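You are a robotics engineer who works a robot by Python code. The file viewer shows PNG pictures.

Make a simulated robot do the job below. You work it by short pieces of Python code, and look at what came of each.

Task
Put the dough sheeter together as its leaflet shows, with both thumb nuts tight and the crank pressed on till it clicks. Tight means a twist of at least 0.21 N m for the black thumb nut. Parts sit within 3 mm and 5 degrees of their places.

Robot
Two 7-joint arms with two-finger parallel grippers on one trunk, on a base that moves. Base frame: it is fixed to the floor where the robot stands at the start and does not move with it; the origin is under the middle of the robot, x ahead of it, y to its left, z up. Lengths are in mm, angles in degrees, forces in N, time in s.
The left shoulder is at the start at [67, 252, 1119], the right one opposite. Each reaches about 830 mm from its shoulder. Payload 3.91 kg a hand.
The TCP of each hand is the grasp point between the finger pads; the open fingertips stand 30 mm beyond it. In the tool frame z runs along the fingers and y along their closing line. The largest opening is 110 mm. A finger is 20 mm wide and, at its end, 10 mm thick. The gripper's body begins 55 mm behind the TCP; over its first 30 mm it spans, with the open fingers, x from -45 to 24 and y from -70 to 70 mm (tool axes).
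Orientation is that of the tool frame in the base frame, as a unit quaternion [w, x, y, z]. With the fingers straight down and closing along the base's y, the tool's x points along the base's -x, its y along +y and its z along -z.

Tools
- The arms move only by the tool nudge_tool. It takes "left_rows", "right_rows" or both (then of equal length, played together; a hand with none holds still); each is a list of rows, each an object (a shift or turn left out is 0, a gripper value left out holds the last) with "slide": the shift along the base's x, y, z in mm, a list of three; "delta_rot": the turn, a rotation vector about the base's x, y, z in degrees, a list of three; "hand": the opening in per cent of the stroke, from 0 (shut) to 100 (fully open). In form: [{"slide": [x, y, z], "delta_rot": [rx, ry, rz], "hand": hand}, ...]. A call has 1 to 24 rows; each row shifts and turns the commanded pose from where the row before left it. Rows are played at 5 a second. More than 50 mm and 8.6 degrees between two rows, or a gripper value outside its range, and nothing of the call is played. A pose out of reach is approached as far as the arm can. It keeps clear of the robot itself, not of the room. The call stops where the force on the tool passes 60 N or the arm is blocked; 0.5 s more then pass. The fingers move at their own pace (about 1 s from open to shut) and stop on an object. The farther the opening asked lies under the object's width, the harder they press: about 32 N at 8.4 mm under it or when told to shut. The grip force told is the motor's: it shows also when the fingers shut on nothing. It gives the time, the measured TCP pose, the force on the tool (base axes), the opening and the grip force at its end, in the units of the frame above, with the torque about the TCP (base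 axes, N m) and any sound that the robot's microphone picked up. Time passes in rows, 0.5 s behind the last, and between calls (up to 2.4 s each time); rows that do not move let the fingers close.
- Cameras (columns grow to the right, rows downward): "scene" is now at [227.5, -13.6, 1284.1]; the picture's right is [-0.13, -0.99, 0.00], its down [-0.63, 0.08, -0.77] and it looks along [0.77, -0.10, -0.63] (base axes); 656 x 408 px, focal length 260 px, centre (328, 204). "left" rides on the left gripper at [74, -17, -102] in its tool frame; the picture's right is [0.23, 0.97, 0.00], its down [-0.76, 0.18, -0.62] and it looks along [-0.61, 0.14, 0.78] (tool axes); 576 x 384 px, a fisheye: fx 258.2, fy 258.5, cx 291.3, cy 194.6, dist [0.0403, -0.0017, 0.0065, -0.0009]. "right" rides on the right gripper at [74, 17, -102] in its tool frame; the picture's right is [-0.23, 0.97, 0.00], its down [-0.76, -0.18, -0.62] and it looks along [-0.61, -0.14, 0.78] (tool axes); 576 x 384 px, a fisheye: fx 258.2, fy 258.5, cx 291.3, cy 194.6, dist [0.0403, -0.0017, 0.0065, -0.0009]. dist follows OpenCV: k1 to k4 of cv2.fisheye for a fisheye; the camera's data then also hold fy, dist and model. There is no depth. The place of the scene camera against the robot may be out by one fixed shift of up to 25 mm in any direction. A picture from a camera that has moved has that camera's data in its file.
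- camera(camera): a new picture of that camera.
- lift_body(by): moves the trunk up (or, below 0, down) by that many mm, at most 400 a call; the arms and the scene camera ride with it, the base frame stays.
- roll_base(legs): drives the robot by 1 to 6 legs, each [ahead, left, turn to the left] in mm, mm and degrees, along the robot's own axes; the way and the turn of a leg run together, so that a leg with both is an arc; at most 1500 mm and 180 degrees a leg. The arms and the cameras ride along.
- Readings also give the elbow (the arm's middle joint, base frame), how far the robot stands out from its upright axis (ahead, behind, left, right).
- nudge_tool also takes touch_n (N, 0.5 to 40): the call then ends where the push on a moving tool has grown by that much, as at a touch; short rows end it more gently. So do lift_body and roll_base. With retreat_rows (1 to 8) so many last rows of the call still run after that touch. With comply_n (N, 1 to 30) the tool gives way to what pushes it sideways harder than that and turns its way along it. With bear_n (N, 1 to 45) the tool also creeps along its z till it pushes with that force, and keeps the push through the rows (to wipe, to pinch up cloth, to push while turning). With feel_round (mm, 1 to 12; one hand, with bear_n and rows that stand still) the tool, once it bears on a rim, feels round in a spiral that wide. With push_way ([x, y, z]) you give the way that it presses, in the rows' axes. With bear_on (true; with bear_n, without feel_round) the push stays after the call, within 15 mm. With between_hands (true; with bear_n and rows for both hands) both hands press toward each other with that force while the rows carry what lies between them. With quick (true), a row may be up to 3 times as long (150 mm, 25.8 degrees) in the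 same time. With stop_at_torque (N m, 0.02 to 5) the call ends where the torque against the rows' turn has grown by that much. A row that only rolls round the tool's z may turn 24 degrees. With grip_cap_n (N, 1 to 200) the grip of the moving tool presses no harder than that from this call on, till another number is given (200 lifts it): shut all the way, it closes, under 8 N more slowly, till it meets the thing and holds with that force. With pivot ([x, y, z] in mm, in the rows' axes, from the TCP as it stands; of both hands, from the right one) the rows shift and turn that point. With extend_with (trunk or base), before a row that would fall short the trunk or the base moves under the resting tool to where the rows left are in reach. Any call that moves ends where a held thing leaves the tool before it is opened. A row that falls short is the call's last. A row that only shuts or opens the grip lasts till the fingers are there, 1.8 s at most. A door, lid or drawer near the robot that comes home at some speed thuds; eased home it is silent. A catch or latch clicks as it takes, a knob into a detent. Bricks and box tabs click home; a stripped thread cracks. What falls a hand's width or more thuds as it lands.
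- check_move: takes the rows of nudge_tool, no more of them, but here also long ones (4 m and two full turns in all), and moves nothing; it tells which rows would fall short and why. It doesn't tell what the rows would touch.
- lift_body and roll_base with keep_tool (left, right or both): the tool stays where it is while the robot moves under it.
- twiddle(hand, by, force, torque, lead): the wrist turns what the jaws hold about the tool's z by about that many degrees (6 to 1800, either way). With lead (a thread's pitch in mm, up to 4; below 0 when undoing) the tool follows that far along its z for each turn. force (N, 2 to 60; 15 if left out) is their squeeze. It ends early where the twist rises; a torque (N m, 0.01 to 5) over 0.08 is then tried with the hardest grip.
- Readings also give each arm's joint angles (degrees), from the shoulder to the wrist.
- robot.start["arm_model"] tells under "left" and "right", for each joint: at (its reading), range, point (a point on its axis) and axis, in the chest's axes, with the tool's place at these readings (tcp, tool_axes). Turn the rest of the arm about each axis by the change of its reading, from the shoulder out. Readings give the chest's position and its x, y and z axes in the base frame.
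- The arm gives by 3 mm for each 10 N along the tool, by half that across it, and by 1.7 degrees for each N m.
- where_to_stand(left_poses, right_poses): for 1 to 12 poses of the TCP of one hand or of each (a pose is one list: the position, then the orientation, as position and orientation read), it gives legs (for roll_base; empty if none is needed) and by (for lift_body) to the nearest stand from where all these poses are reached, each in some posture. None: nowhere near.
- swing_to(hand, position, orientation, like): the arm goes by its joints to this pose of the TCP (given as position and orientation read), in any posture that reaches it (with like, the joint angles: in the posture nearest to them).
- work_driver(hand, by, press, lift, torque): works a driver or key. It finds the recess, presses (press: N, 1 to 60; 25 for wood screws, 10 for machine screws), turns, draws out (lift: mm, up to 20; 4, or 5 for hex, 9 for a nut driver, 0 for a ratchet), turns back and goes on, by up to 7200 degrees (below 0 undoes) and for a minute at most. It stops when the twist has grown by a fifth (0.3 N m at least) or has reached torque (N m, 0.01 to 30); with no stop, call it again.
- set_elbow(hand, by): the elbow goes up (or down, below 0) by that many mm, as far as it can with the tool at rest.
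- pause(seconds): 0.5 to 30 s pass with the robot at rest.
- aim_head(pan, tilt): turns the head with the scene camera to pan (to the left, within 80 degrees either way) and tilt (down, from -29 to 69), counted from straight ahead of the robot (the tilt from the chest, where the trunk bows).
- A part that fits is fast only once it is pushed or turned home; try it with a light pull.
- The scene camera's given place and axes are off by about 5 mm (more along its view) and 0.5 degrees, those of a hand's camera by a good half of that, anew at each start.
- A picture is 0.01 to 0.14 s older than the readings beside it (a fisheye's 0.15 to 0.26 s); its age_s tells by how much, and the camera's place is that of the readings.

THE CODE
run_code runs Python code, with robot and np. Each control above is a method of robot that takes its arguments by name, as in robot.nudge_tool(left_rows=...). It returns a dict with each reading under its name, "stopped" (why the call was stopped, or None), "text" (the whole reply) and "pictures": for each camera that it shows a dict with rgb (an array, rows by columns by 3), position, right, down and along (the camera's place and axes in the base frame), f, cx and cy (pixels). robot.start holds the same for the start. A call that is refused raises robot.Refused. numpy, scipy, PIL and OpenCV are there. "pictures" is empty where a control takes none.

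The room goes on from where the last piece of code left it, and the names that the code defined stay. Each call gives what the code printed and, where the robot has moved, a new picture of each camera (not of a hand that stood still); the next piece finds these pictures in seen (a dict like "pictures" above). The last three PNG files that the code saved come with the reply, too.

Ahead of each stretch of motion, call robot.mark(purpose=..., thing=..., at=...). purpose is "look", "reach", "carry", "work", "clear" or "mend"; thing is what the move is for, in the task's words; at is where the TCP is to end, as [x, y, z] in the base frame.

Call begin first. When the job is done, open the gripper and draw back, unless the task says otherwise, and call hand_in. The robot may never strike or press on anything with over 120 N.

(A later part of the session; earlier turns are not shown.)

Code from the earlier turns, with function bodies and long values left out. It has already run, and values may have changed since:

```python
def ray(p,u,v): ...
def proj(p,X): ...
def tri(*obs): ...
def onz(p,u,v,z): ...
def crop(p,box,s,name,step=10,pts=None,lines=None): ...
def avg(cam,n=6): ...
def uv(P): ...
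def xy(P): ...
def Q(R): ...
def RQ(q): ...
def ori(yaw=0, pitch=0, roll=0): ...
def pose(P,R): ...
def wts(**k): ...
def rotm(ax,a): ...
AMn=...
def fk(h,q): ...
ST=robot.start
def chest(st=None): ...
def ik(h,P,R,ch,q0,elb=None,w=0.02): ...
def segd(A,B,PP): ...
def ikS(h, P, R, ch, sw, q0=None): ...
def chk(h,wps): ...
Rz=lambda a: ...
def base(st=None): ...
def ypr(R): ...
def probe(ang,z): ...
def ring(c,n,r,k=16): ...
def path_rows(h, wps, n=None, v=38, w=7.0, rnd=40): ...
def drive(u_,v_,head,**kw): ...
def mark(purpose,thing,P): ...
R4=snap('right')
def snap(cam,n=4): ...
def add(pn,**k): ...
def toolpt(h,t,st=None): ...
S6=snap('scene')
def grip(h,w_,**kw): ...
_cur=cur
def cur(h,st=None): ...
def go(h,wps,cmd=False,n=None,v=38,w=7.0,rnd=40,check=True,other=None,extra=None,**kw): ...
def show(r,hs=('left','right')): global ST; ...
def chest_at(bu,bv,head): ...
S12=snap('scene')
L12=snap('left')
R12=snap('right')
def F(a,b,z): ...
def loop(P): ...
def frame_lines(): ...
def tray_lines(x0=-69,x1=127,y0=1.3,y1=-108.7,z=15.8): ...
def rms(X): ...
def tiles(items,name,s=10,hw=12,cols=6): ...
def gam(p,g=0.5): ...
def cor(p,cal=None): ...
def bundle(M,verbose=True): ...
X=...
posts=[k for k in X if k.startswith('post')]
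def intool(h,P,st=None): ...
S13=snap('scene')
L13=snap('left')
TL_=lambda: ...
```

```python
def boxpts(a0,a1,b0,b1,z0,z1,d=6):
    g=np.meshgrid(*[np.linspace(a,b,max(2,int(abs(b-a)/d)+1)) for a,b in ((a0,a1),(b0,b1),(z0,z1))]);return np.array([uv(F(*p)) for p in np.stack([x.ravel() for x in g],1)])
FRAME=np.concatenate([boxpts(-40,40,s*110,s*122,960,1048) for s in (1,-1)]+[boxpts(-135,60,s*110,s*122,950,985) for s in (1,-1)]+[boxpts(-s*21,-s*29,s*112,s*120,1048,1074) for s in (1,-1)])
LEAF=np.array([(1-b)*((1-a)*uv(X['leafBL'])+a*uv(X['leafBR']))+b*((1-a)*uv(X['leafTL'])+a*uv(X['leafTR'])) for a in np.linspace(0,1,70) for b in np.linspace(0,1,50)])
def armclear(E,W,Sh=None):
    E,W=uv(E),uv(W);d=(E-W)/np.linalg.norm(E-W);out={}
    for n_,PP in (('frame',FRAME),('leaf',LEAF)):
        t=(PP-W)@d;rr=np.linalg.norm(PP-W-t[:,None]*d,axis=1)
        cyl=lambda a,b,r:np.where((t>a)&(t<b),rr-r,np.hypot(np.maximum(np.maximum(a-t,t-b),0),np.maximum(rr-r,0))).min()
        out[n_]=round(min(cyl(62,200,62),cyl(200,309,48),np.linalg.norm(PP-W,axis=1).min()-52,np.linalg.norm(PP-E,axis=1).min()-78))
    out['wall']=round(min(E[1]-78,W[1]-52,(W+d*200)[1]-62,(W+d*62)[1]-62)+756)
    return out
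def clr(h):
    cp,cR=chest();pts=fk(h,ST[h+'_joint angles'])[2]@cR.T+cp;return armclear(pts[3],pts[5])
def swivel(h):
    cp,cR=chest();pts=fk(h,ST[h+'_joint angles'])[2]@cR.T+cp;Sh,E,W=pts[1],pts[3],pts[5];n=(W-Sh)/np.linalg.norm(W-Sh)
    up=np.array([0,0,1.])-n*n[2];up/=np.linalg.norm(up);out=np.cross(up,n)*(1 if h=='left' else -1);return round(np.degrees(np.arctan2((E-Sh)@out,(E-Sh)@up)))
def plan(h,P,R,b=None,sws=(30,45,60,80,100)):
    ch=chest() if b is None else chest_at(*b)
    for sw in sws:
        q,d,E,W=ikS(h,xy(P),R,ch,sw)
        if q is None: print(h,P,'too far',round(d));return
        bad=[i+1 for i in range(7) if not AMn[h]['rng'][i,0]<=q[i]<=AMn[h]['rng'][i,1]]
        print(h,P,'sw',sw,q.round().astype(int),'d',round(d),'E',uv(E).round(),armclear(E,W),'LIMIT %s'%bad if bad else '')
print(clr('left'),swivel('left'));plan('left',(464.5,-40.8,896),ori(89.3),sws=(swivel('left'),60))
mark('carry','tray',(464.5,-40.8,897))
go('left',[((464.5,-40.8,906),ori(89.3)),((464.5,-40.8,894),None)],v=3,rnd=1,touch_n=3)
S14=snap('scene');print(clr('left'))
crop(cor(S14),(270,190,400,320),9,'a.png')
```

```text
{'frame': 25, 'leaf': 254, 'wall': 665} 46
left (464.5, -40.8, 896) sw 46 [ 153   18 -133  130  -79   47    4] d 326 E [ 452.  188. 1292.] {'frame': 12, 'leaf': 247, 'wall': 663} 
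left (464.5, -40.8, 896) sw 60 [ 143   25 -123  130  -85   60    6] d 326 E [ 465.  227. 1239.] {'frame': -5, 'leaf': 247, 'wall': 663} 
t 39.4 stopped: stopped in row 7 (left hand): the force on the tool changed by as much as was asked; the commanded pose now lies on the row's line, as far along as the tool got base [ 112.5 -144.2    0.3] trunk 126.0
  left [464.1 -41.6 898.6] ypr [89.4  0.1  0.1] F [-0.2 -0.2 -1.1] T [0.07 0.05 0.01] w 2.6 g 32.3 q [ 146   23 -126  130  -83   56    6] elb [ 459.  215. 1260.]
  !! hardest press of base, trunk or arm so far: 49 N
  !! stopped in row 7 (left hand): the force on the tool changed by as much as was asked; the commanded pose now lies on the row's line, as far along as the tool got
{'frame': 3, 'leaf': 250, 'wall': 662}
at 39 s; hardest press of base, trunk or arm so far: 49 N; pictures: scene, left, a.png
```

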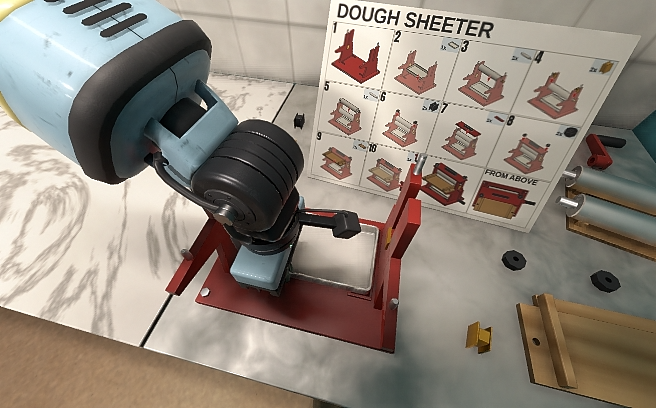

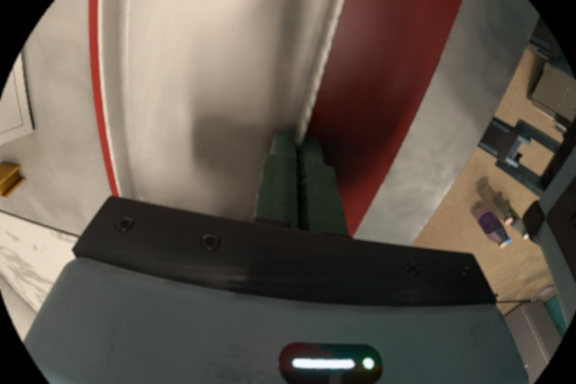

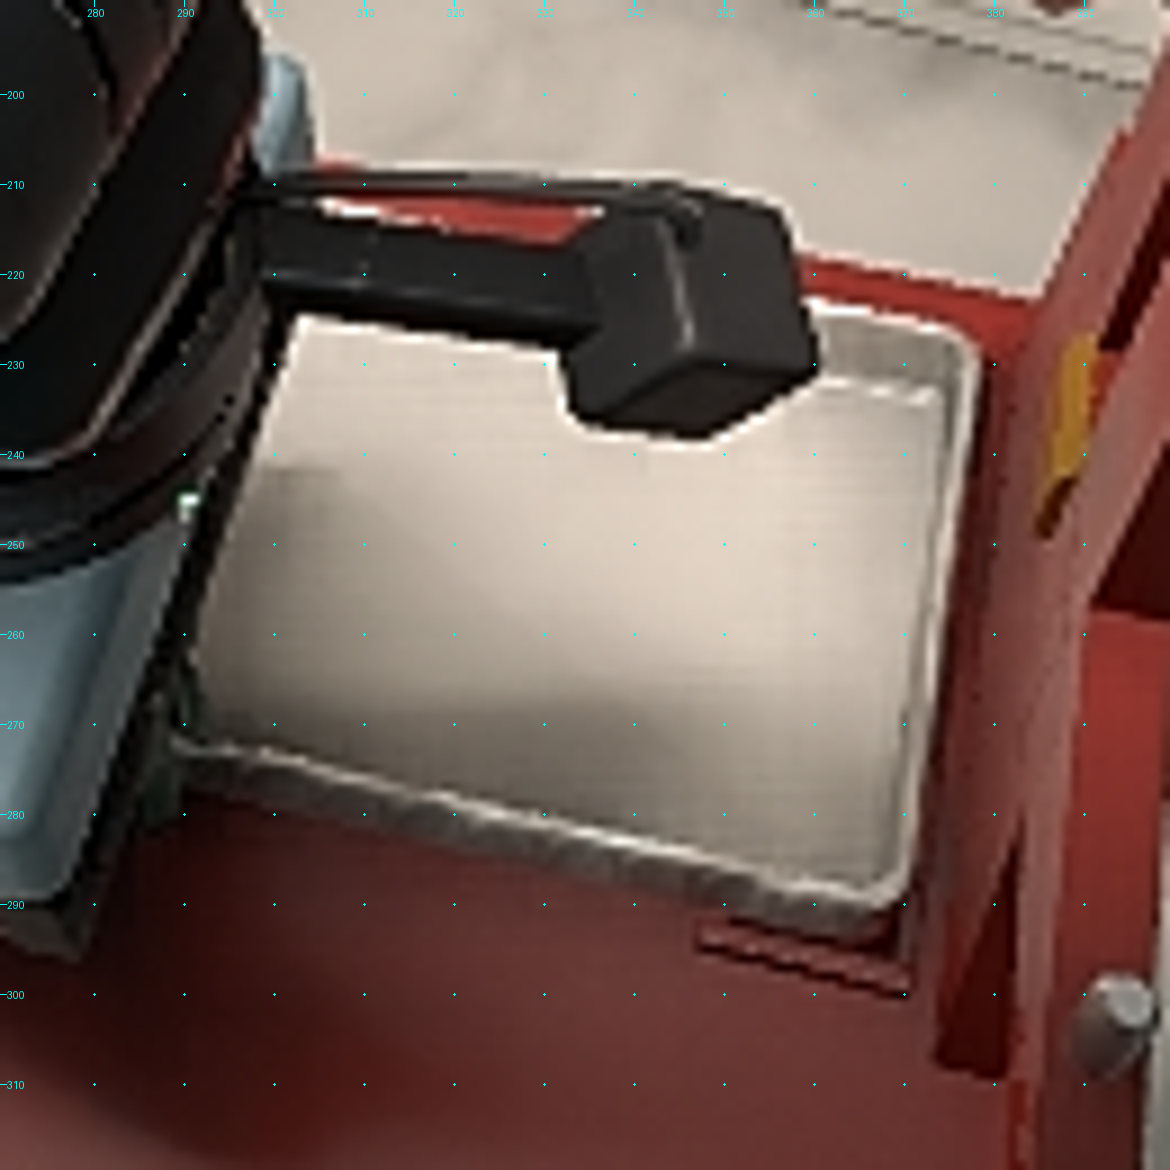

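```python
plan('left',(730,33,899),ori(0,15),sws=(60,80,100));plan('left',(510,45,1028),ori(0,15),sws=(60,80,100));plan('left',(510,45,1028),ori(0,0),sws=(60,80,100));plan('left',(738,33,899),ori(0,0),sws=(60,80,100));plan('left',(835,45,890),ori(0,15),sws=(60,80,100));plan('left',(841,45,890),ori(0,0),sws=(60,80,100))
mark('clear','tray',(464,-41,1120))
show(robot.nudge_tool(left_rows=[{'hand':16},{'hand':16,'slide':[0,0,0.3]}]),('left',))
go('left',[((464,-41.6,1125),None),((640,60,1130),ori(20,5),45)],rnd=30)
S15=snap('scene');R15=snap('right')
TR_=lambda z:loop([F(-55,-100,z),F(55,-100,z),F(55,100,z),F(-55,100,z)])
crop(cor(S15),(215,180,400,320),7,'a.png',lines=TR_(883))
crop(cor(S15),(215,180,400,320),7,'b.png',step=0)
crop(cor(R15),(390,10,520,110),9,'c.png',lines=TR_(883))
```

```text
left (730, 33, 899) sw 60 [ 135   26 -124   85  -85   57 -124] d 512 E [ 476.  232. 1199.] {'frame': 39, 'leaf': 77, 'wall': 737} 
left (730, 33, 899) sw 80 [ 121   31 -102   85  -99   71 -124] d 512 E [ 474.  256. 1136.] {'frame': 31, 'leaf': 77, 'wall': 737} 
left (730, 33, 899) sw 100 [ 106   32  -79   85 -112   84 -128] d 512 E [ 468.  257. 1069.] {'frame': 20, 'leaf': 77, 'wall': 737} 
left (510, 45, 1028) sw 60 [ 168   43 -127  134  -79   65 -100] d 304 E [ 355.  317. 1311.] {'frame': 89, 'leaf': 324, 'wall': 749} 
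left (510, 45, 1028) sw 80 [ 144   50 -100  134  -86   84  -97] d 304 E [ 388.  345. 1223.] {'frame': 89, 'leaf': 324, 'wall': 749} 
left (510, 45, 1028) sw 100 [116  49 -70 134 -92 103 -97] d 304 E [ 415.  339. 1129.] {'frame': 78, 'leaf': 324, 'wall': 749} 
left (510, 45, 1028) sw 60 [ 164   41 -126  124  -62   71 -113] d 352 E [ 372.  306. 1307.] {'frame': 93, 'leaf': 286, 'wall': 749} 
left (510, 45, 1028) sw 80 [ 142   48 -101  124  -72   87 -106] d 352 E [ 400.  333. 1223.] {'frame': 93, 'leaf': 286, 'wall': 749} 
left (510, 45, 1028) sw 100 [ 117   46  -72  124  -80  105 -101] d 352 E [ 424.  329. 1133.] {'frame': 76, 'leaf': 286, 'wall': 749} 
left (738, 33, 899) sw 60 [ 131   20 -122   66  -67   70 -141] d 568 E [ 492.  196. 1181.] {'frame': 59, 'leaf': 39, 'wall': 737} 
left (738, 33, 899) sw 80 [ 120   24 -101   66  -84   81 -138] d 568 E [ 492.  214. 1132.] {'frame': 49, 'leaf': 39, 'wall': 737} 
left (738, 33, 899) sw 100 [ 109   24  -80   66 -100   93 -139] d 568 E [ 488.  214. 1080.] {'frame': 36, 'leaf': 39, 'wall': 737} 
left (835, 45, 890) sw 60 [ 124   12 -121   44  -71   61 -151] d 616 E [ 506.  154. 1144.] {'frame': 45, 'leaf': 24, 'wall': 749} 
left (835, 45, 890) sw 80 [ 117   15 -101   44  -90   69 -149] d 616 E [ 504.  165. 1114.] {'frame': 38, 'leaf': 24, 'wall': 749} 
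left (835, 45, 890) sw 100 [ 109   15  -80   44 -108   76 -151] d 616 E [ 502.  165. 1082.] {'frame': 29, 'leaf': 24, 'wall': 749} 
left (841, 45, 890) too far 670
t 40.2 stopped: None base [ 112.5 -144.2    0.3] trunk 126.0
  left [464.1 -41.6 898.6] ypr [89.4  0.1  0.1] F [-0.7  0.9 -0.5] T [-0.   -0.03 -0.01] w 17.8 g 0.2 q [ 146   23 -126  130  -83   56    6] elb [ 459.  215. 1260.]
  !! hardest press of base, trunk or arm so far: 49 N
t 44.2 stopped: None base [ 112.5 -144.2    0.3] trunk 126.0
  left [ 639.9   60.9 1130. ] ypr [20.   4.8  0.2] F [-0.8  0.3  0. ] T [0.01 0.03 0.01] w 45.3 g 0.0 q [ 140   38  -89   91  -75  102 -105] elb [ 434.  288. 1230.]
  !! hardest press of base, trunk or arm so far: 49 N
at 44 s; hardest press of base, trunk or arm so far: 49 N; pictures: scene, left, a.png, b.png, c.png
```

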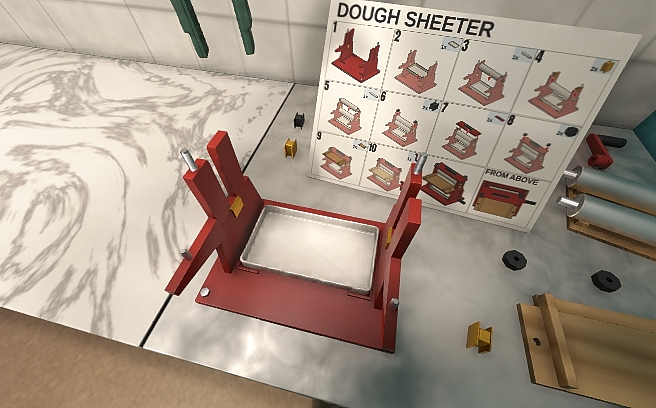

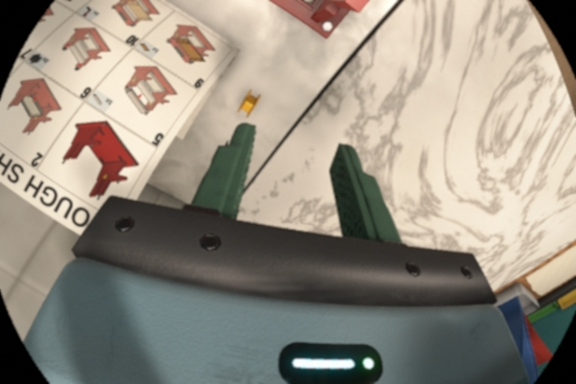

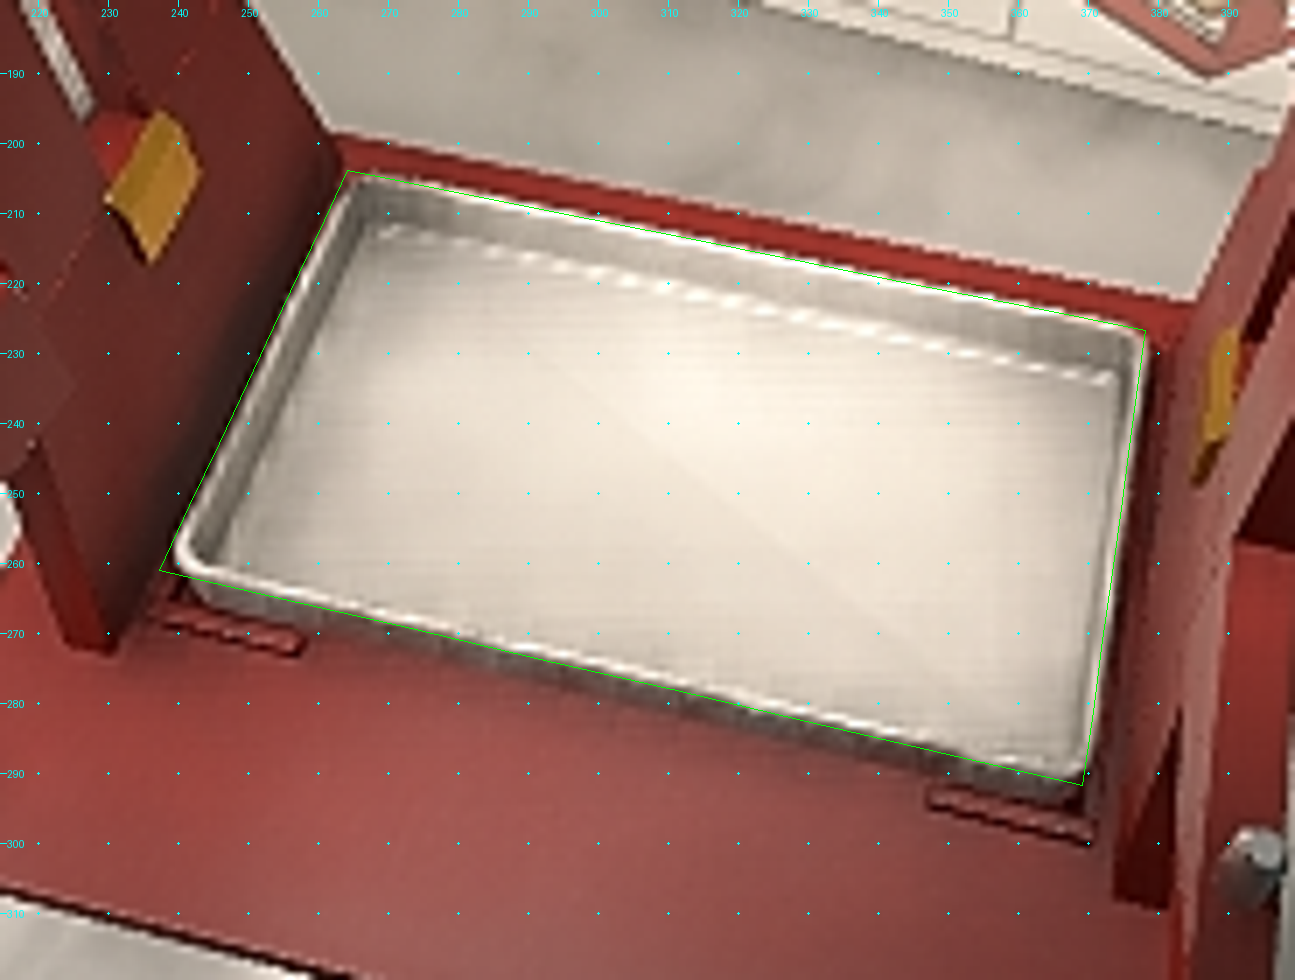

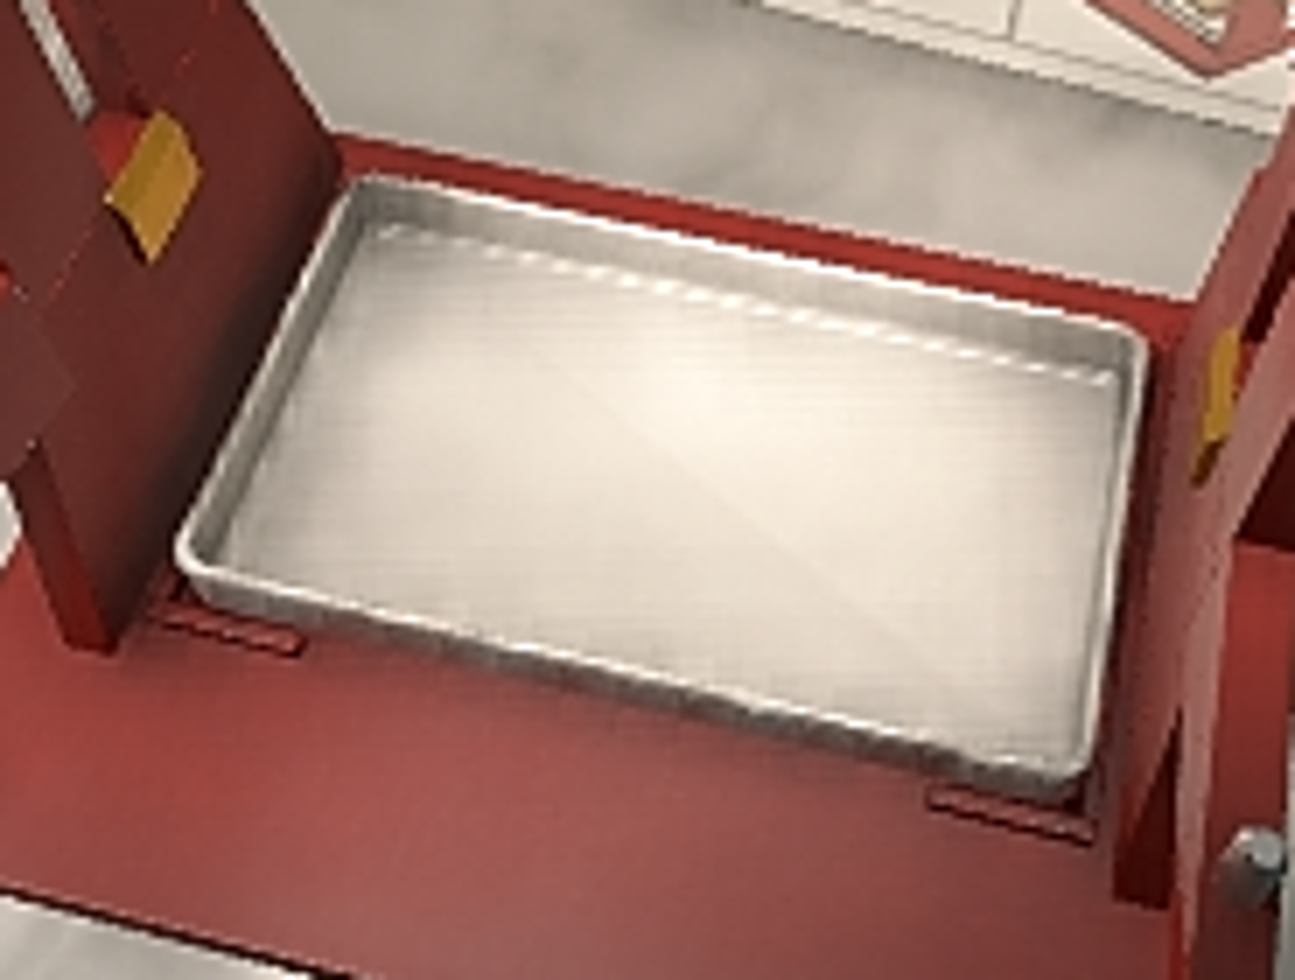

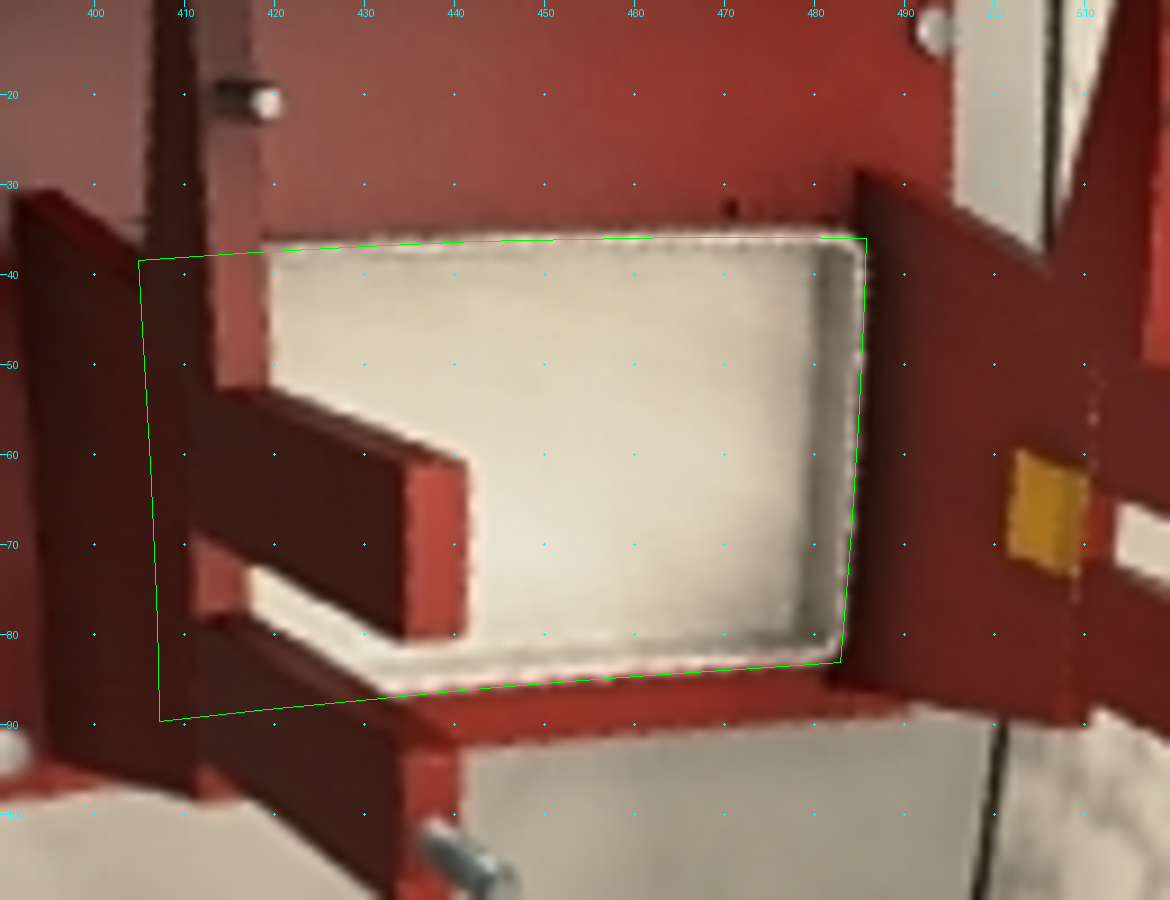

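```python
print('slot',uv(tri((cor(S15),227.5,195.3),(cor(S6),237.3,285.3))[0]),uv(tri((cor(R15),417,77.8),(cor(S6),439.3,256))[0]))
print('wall',[uv(onz(cor(R12),*q,851)) for q in ((160,128),(220,244),(125,46))])
for n_,q in dict(b1L=(267.8,166.1),b1R=(183,164.6),b2L=(268.5,193)).items(): print(n_,uv(onz(cor(R12),*q,883)))
for n_,q in dict(b1L=(291,164.7),b1R=(226.5,183.6),b2L=(298.8,185.5),b2R=(238.5,202),e2R=(232.5,203.5)).items(): print(n_,uv(onz(cor(R4),*q,883)))
print(swivel('right'),swivel('left'))
plan('right',(669,-611,895),ori(-105.6));plan('right',(669,-611,1000),ori(-105.6));plan('right',(746,-633,895),ori(-105.6));plan('right',(517,-71,980),ori(-90.7))
crop(S15,(540,110,656,260),9,'a.png')
```

```text
slot [526.2  50.5 959.4] [ 520.6 -186.3  969. ]
wall [array([ 538.8, -753. ,  851. ]), array([ 970.3, -765.9,  851. ]), array([ 321.9, -748.9,  851. ])]
b1L [ 695.9 -512.7  883. ]
b1R [ 638.7 -719.8  883. ]
b2L [ 774.9 -533.9  883. ]
b1L [ 698.3 -515.8  883. ]
b1R [ 638.  -721.4  883. ]
b2L [ 774.6 -539.4  883. ]
b2R [ 716.8 -740.8  883. ]
e2R [ 710.  -762.2  883. ]
65 89
right (669, -611, 895) sw 30 [-26 142  10  78 -39  52 -74] d 537 E [ 412. -595. 1256.] {'frame': 360, 'leaf': 134, 'wall': 83} 
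right (669, -611, 895) sw 45 [-30 134  25  78 -55  59 -66] d 537 E [ 396. -628. 1228.] {'frame': 368, 'leaf': 134, 'wall': 50} 
right (669, -611, 895) sw 60 [-38 126  43  78 -69  68 -61] d 537 E [ 382. -653. 1192.] {'frame': 372, 'leaf': 134, 'wall': 25} 
right (669, -611, 895) sw 80 [-57 120  75  78 -85  80 -58] d 537 E [ 370. -670. 1134.] {'frame': 374, 'leaf': 134, 'wall': 8} 
right (669, -611, 895) sw 100 [ -81  120  112   78 -100   93  -58] d 537 E [ 366. -668. 1073.] {'frame': 372, 'leaf': 134, 'wall': 10} LIMIT [1]
right (669, -611, 1000) sw 30 [-14 145   6  77 -34  63 -77] d 539 E [ 386. -582. 1309.] {'frame': 378, 'leaf': 159, 'wall': 89} 
right (669, -611, 1000) sw 45 [-17 137  20  77 -49  69 -69] d 539 E [ 374. -617. 1282.] {'frame': 385, 'leaf': 159, 'wall': 61} 
right (669, -611, 1000) sw 60 [-23 129  37  77 -62  77 -63] d 539 E [ 367. -644. 1246.] {'frame': 388, 'leaf': 159, 'wall': 34} 
right (669, -611, 1000) sw 80 [-39 121  66  77 -78  89 -59] d 539 E [ 365. -666. 1189.] {'frame': 389, 'leaf': 159, 'wall': 12} 
right (669, -611, 1000) sw 100 [-63 120 103  77 -93 102 -58] d 539 E [ 372. -669. 1129.] {'frame': 387, 'leaf': 159, 'wall': 9} 
right (746, -633, 895) sw 30 [-45 148  22  44 -33  67 -85] d 616 E [ 462. -564. 1183.] {'frame': 318, 'leaf': 128, 'wall': 71} LIMIT [2]
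right (746, -633, 895) sw 45 [-48 143  37  44 -48  71 -80] d 616 E [ 453. -581. 1168.] {'frame': 330, 'leaf': 133, 'wall': 71} 
right (746, -633, 895) sw 60 [-53 139  55  44 -63  75 -77] d 616 E [ 447. -594. 1150.] {'frame': 338, 'leaf': 135, 'wall': 69} 
right (746, -633, 895) sw 80 [-62 136  79  44 -82  83 -74] d 616 E [ 441. -604. 1120.] {'frame': 341, 'leaf': 135, 'wall': 67} 
right (746, -633, 895) sw 100 [ -72  137  105   44 -101   91  -75] d 616 E [ 439. -603. 1088.] {'frame': 336, 'leaf': 135, 'wall': 67} LIMIT [1]
right (517, -71, 980) sw 30 [-18 190  53  96 -39  53 -17] d 472 E [ 422. -313. 1337.] {'frame': 90, 'leaf': 242, 'wall': 365} LIMIT [2]
right (517, -71, 980) sw 45 [-27 184  62  96 -53  61  -7] d 472 E [ 456. -343. 1302.] {'frame': 77, 'leaf': 242, 'wall': 335} LIMIT [2]
right (517, -71, 980) sw 60 [-37 180  72  96 -66  71  -1] d 472 E [ 483. -365. 1257.] {'frame': 65, 'leaf': 241, 'wall': 313} LIMIT [2]
right (517, -71, 980) sw 80 [-51 178  87  96 -79  86   4] d 472 E [ 506. -379. 1186.] {'frame': 43, 'leaf': 203, 'wall': 299} LIMIT [2]
right (517, -71, 980) sw 100 [-65 179 101  96 -92 101   5] d 472 E [ 512. -374. 1111.] {'frame': 13, 'leaf': 161, 'wall': 304} LIMIT [2]
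at 44 s; hardest press of base, trunk or arm so far: 49 N; pictures: a.png
```

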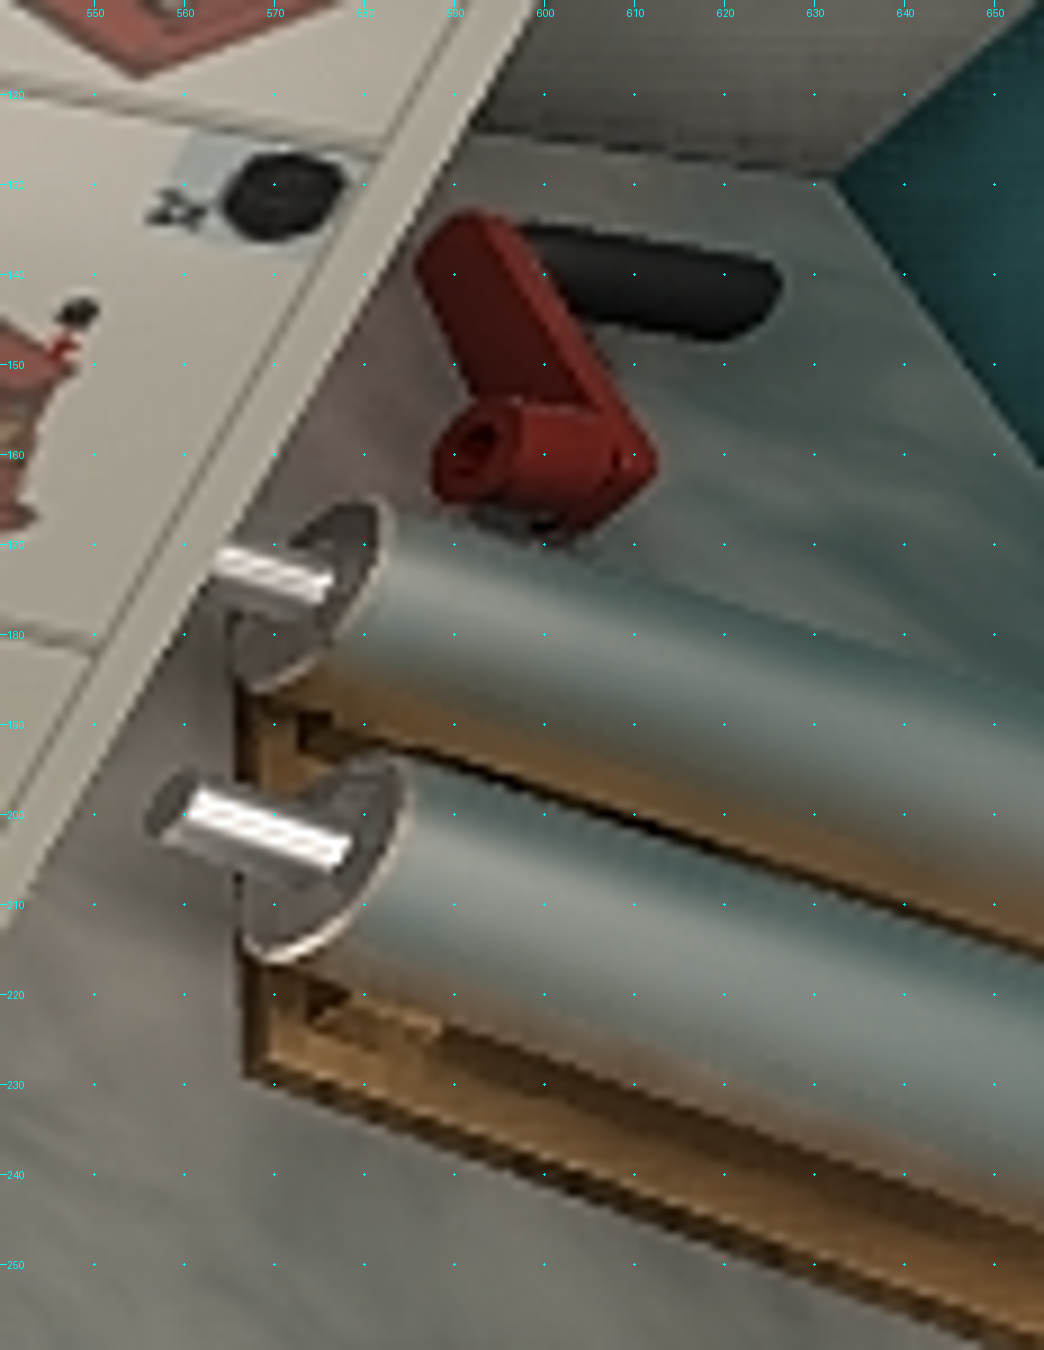

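```python
QN=np.array([125,40,-95,70,-80,90,-60.])
ch=chest_at(112,-30,0);qa=np.array(ST['right_joint angles'])
for P,yw in (((620,-470,1120),-100),((600,-450,1150),-70),((650,-540,1080),-105)):
  for sw in (60,85):
    qb,d,E,W=ikS('right',xy(P),ori(yw),ch,sw,QN);print(P,sw,qb.round(),round(d))
    for s in np.linspace(0,1,7):
        p,Rt,pts=fk('right',qa+(qb-qa)*s);pts=pts@ch[1].T+ch[0];print('   ',uv(ch[0]+ch[1]@p).round(),uv(pts[3]).round(),armclear(pts[3],pts[5]))
```

```text
(620, -470, 1120) 60 [ 178.   48. -151.   84.  -54.   86.  -66.] 516
    [ 459. -285. 1304.] [ 254. -485. 1379.] {'frame': 373, 'leaf': 457, 'wall': 193}
    [ 445. -446. 1296.] [ 158. -554. 1318.] {'frame': 454, 'leaf': 466, 'wall': 124}
    [ 447. -538. 1210.] [ 134. -600. 1218.] {'frame': 454, 'leaf': 441, 'wall': 67}
    [ 503. -525. 1116.] [ 186. -616. 1142.] {'frame': 415, 'leaf': 343, 'wall': 48}
    [ 570. -450. 1068.] [ 272. -603. 1138.] {'frame': 349, 'leaf': 212, 'wall': 75}
    [ 611. -409. 1065.] [ 330. -568. 1207.] {'frame': 290, 'leaf': 149, 'wall': 110}
    [ 620. -470. 1120.] [ 316. -521. 1312.] {'frame': 312, 'leaf': 202, 'wall': 157}
(620, -470, 1120) 85 [ 158.   59. -116.   84.  -72.  102.  -58.] 516
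    [ 459. -285. 1304.] [ 254. -485. 1379.] {'frame': 373, 'leaf': 457, 'wall': 193}
    [ 444. -437. 1307.] [ 166. -546. 1329.] {'frame': 450, 'leaf': 475, 'wall': 132}
    [ 431. -543. 1243.] [ 131. -591. 1244.] {'frame': 460, 'leaf': 470, 'wall': 87}
    [ 464. -571. 1154.] [ 159. -614. 1166.] {'frame': 433, 'leaf': 411, 'wall': 42}
    [ 529. -533. 1095.] [ 228. -613. 1133.] {'frame': 394, 'leaf': 304, 'wall': 65}
    [ 587. -480. 1084.] [ 299. -591. 1162.] {'frame': 340, 'leaf': 211, 'wall': 87}
    [ 620. -470. 1120.] [ 332. -556. 1238.] {'frame': 308, 'leaf': 202, 'wall': 122}
(600, -450, 1150) 60 [ 183.   47. -152.   88.  -52.   89.  -93.] 504
    [ 459. -285. 1304.] [ 254. -485. 1379.] {'frame': 373, 'leaf': 457, 'wall': 193}
    [ 440. -444. 1297.] [ 155. -555. 1317.] {'frame': 454, 'leaf': 470, 'wall': 123}
    [ 441. -531. 1214.] [ 132. -601. 1215.] {'frame': 454, 'leaf': 444, 'wall': 71}
    [ 498. -510. 1128.] [ 189. -616. 1141.] {'frame': 414, 'leaf': 342, 'wall': 57}
    [ 562. -431. 1091.] [ 276. -601. 1144.] {'frame': 341, 'leaf': 216, 'wall': 77}
    [ 597. -389. 1094.] [ 327. -565. 1222.] {'frame': 287, 'leaf': 173, 'wall': 113}
    [ 600. -450. 1150.] [ 299. -517. 1329.] {'frame': 318, 'leaf': 237, 'wall': 161}
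(600, -450, 1150) 85 [ 164.   59. -117.   88.  -68.  104.  -84.] 504
    [ 459. -285. 1304.] [ 254. -485. 1379.] {'frame': 373, 'leaf': 457, 'wall': 193}
    [ 439. -435. 1308.] [ 162. -547. 1329.] {'frame': 451, 'leaf': 479, 'wall': 131}
    [ 424. -536. 1246.] [ 128. -592. 1242.] {'frame': 461, 'leaf': 474, 'wall': 86}
    [ 458. -557. 1162.] [ 158. -614. 1164.] {'frame': 432, 'leaf': 412, 'wall': 49}
    [ 521. -514. 1113.] [ 230. -612. 1136.] {'frame': 394, 'leaf': 307, 'wall': 66}
    [ 574. -460. 1111.] [ 298. -590. 1172.] {'frame': 337, 'leaf': 228, 'wall': 88}
    [ 600. -450. 1150.] [ 322. -554. 1255.] {'frame': 313, 'leaf': 237, 'wall': 124}
(650, -540, 1080) 60 [ 167.   50. -149.   70.  -57.   86.  -72.] 558
    [ 459. -285. 1304.] [ 254. -485. 1379.] {'frame': 373, 'leaf': 457, 'wall': 193}
    [ 454. -453. 1298.] [ 163. -553. 1320.] {'frame': 456, 'leaf': 463, 'wall': 125}
    [ 455. -563. 1208.] [ 137. -599. 1224.] {'frame': 454, 'leaf': 446, 'wall': 49}
    [ 507. -569. 1095.] [ 182. -616. 1145.] {'frame': 418, 'leaf': 362, 'wall': 10}
    [ 580. -510. 1025.] [ 265. -605. 1127.] {'frame': 375, 'leaf': 232, 'wall': 63}
    [ 632. -478. 1013.] [ 332. -573. 1180.] {'frame': 327, 'leaf': 142, 'wall': 105}
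    [ 650. -540. 1080.] [ 342. -529. 1278.] {'frame': 336, 'leaf': 171, 'wall': 149}
(650, -540, 1080) 85 [ 149.   60. -113.   70.  -77.   99.  -66.] 558
    [ 459. -285. 1304.] [ 254. -485. 1379.] {'frame': 373, 'leaf': 457, 'wall': 193}
    [ 454. -444. 1310.] [ 171. -546. 1330.] {'frame': 453, 'leaf': 473, 'wall': 132}
    [ 443. -566. 1244.] [ 137. -591. 1247.] {'frame': 459, 'leaf': 472, 'wall': 75}
    [ 474. -610. 1142.] [ 161. -614. 1168.] {'frame': 432, 'leaf': 422, 'wall': 7}
    [ 540. -586. 1064.] [ 228. -613. 1129.] {'frame': 393, 'leaf': 320, 'wall': 24}
    [ 606. -544. 1041.] [ 302. -592. 1147.] {'frame': 361, 'leaf': 212, 'wall': 86}
    [ 650. -540. 1080.] [ 347. -556. 1214.] {'frame': 333, 'leaf': 171, 'wall': 122}
at 44 s; hardest press of base, trunk or arm so far: 49 N; pictures: none, as the robot has not moved
```

```python
mark('reach','lower roller',(669,-611,895))
drive(112,-25,0)
qb,d,E,W=ikS('right',xy((605,-440,1130)),ori(-90),chest(),85,QN);print(qb)
r=robot.swing_to(hand='right',position=[float(a) for a in xy((605,-440,1130))],orientation=Q(ori(-90)),like=[float(a) for a in qb]);show(r)
plan('right',(669,-611,895),ori(-105.6),sws=(70,90,110))
```

```text
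t 46.3 stopped: None base [111.  -25.6   0.1] trunk 126.0
  left [ 639.4  180.3 1130.8] ypr [19.8  4.8  0.2] F [-0.4  0.9 -0.3] T [-0.02  0.02 -0.02] w 45.3 g 0.1 q [ 141   38  -89   91  -75  102 -105] elb [ 438.  408. 1235.]
  right [ 459.3 -276.  1304.8] ypr [ 0.1 -0.1  0. ] F [-0.9  0.2 -0.3] T [-0.01 -0.02 -0.01] w 110.2 g 0.0 q [  14  138   56   98  -35  108 -132] elb [ 258. -479. 1380.]
  !! hardest press of base, trunk or arm so far: 49 N
[ 160.98   59.78 -116.18   89.12  -69.57  102.27  -63.25]
t 52.4 stopped: None base [111.  -25.3   0.1] trunk 126.0
  left [ 639.3  180.  1131.2] ypr [19.8  4.8  0.2] F [-1.3  0.1 -0.1] T [ 0.   -0.02  0.  ] w 45.3 g 0.1 q [ 141   38  -88   91  -76  102 -105] elb [ 434.  409. 1233.]
  right [ 606.4 -440.5 1130. ] ypr [-90.   -0.2   0.1] F [ 0.1  0.7 -0.2] T [ 0.03 -0.02 -0.02] w 110.2 g 0.3 q [ 160   60 -115   89  -70  103  -63] elb [ 328. -548. 1243.]
  !! hardest press of base, trunk or arm so far: 49 N
right (669, -611, 895) sw 70 [ 128   59 -118   55  -74   77  -81] d 596 E [ 373. -546. 1145.] {'frame': 303, 'leaf': 134, 'wall': 93} 
right (669, -611, 895) sw 90 [111  61 -86  55 -92  87 -80] d 596 E [ 367. -551. 1104.] {'frame': 301, 'leaf': 134, 'wall': 93} 
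right (669, -611, 895) sw 110 [  95   57  -54   55 -109   96  -82] d 596 E [ 369. -544. 1062.] {'frame': 283, 'leaf': 134, 'wall': 93}
at 52 s; hardest press of base, trunk or arm so far: 49 N; pictures: scene, right, left
```

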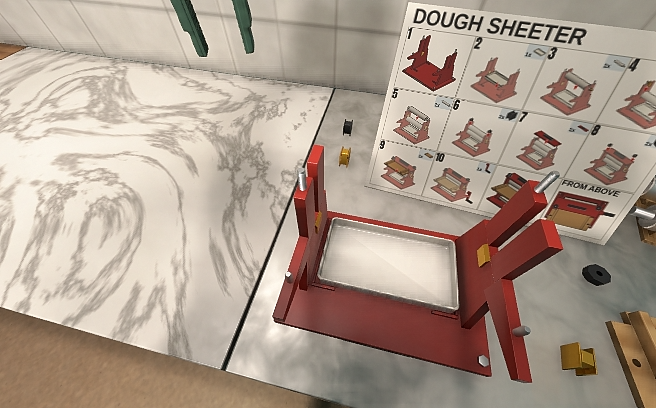

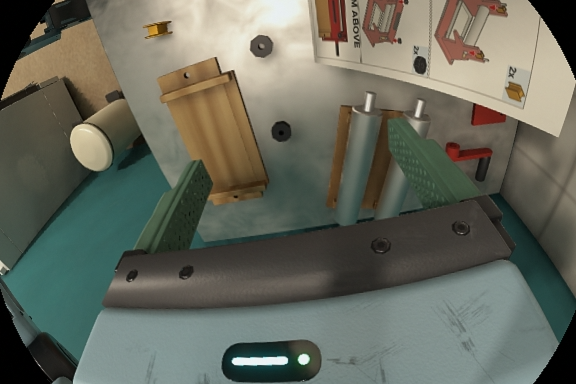

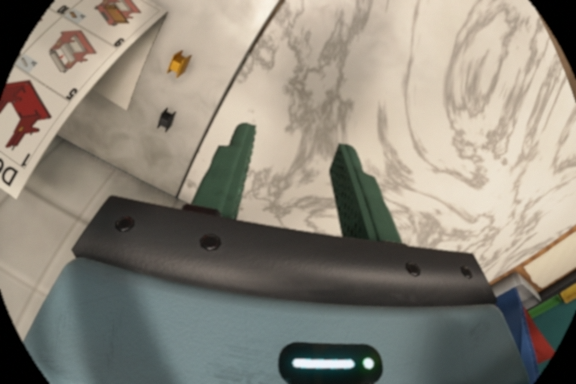

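```python
R16=snap('right');S16=snap('scene');L16=snap('left')
crop(gam(R16,.7),(0,0,200,280),5,'a.png')
crop(cor(R16),(320,70,520,230),7,'b.png',pts=[X[k] for k in ('rol1L','rol2L','bridgeFR','bridgeBR','leafTR')])
crop(cor(R16),(130,10,310,215),6.5,'c.png',pts=[X[k] for k in ('nutL','nutR','holeL','holeR','brassR','boardFL','boardBL','boardFR')])
print([uv(onz(cor(R16),*q,0)) for q in ((127,118),(112,97),(68,78),(98,170),(0,265))],[uv(onz(cor(R16),92,146,z)) for z in (300,400,500)])
```

```text
[array([-379.4, -571.6,    0. ]), array([-409.2, -425.6,    0. ]), array([-654.7, -198.2,    0. ]), array([-831.2, -812.2,    0. ]), array([-4632.7, -1666.9,     0. ])] [array([-418.4, -575.2,  300. ]), array([-306.7, -552.7,  400. ]), array([-195. , -530.3,  500. ])]
at 52 s; hardest press of base, trunk or arm so far: 49 N; pictures: a.png, b.png, c.png
```

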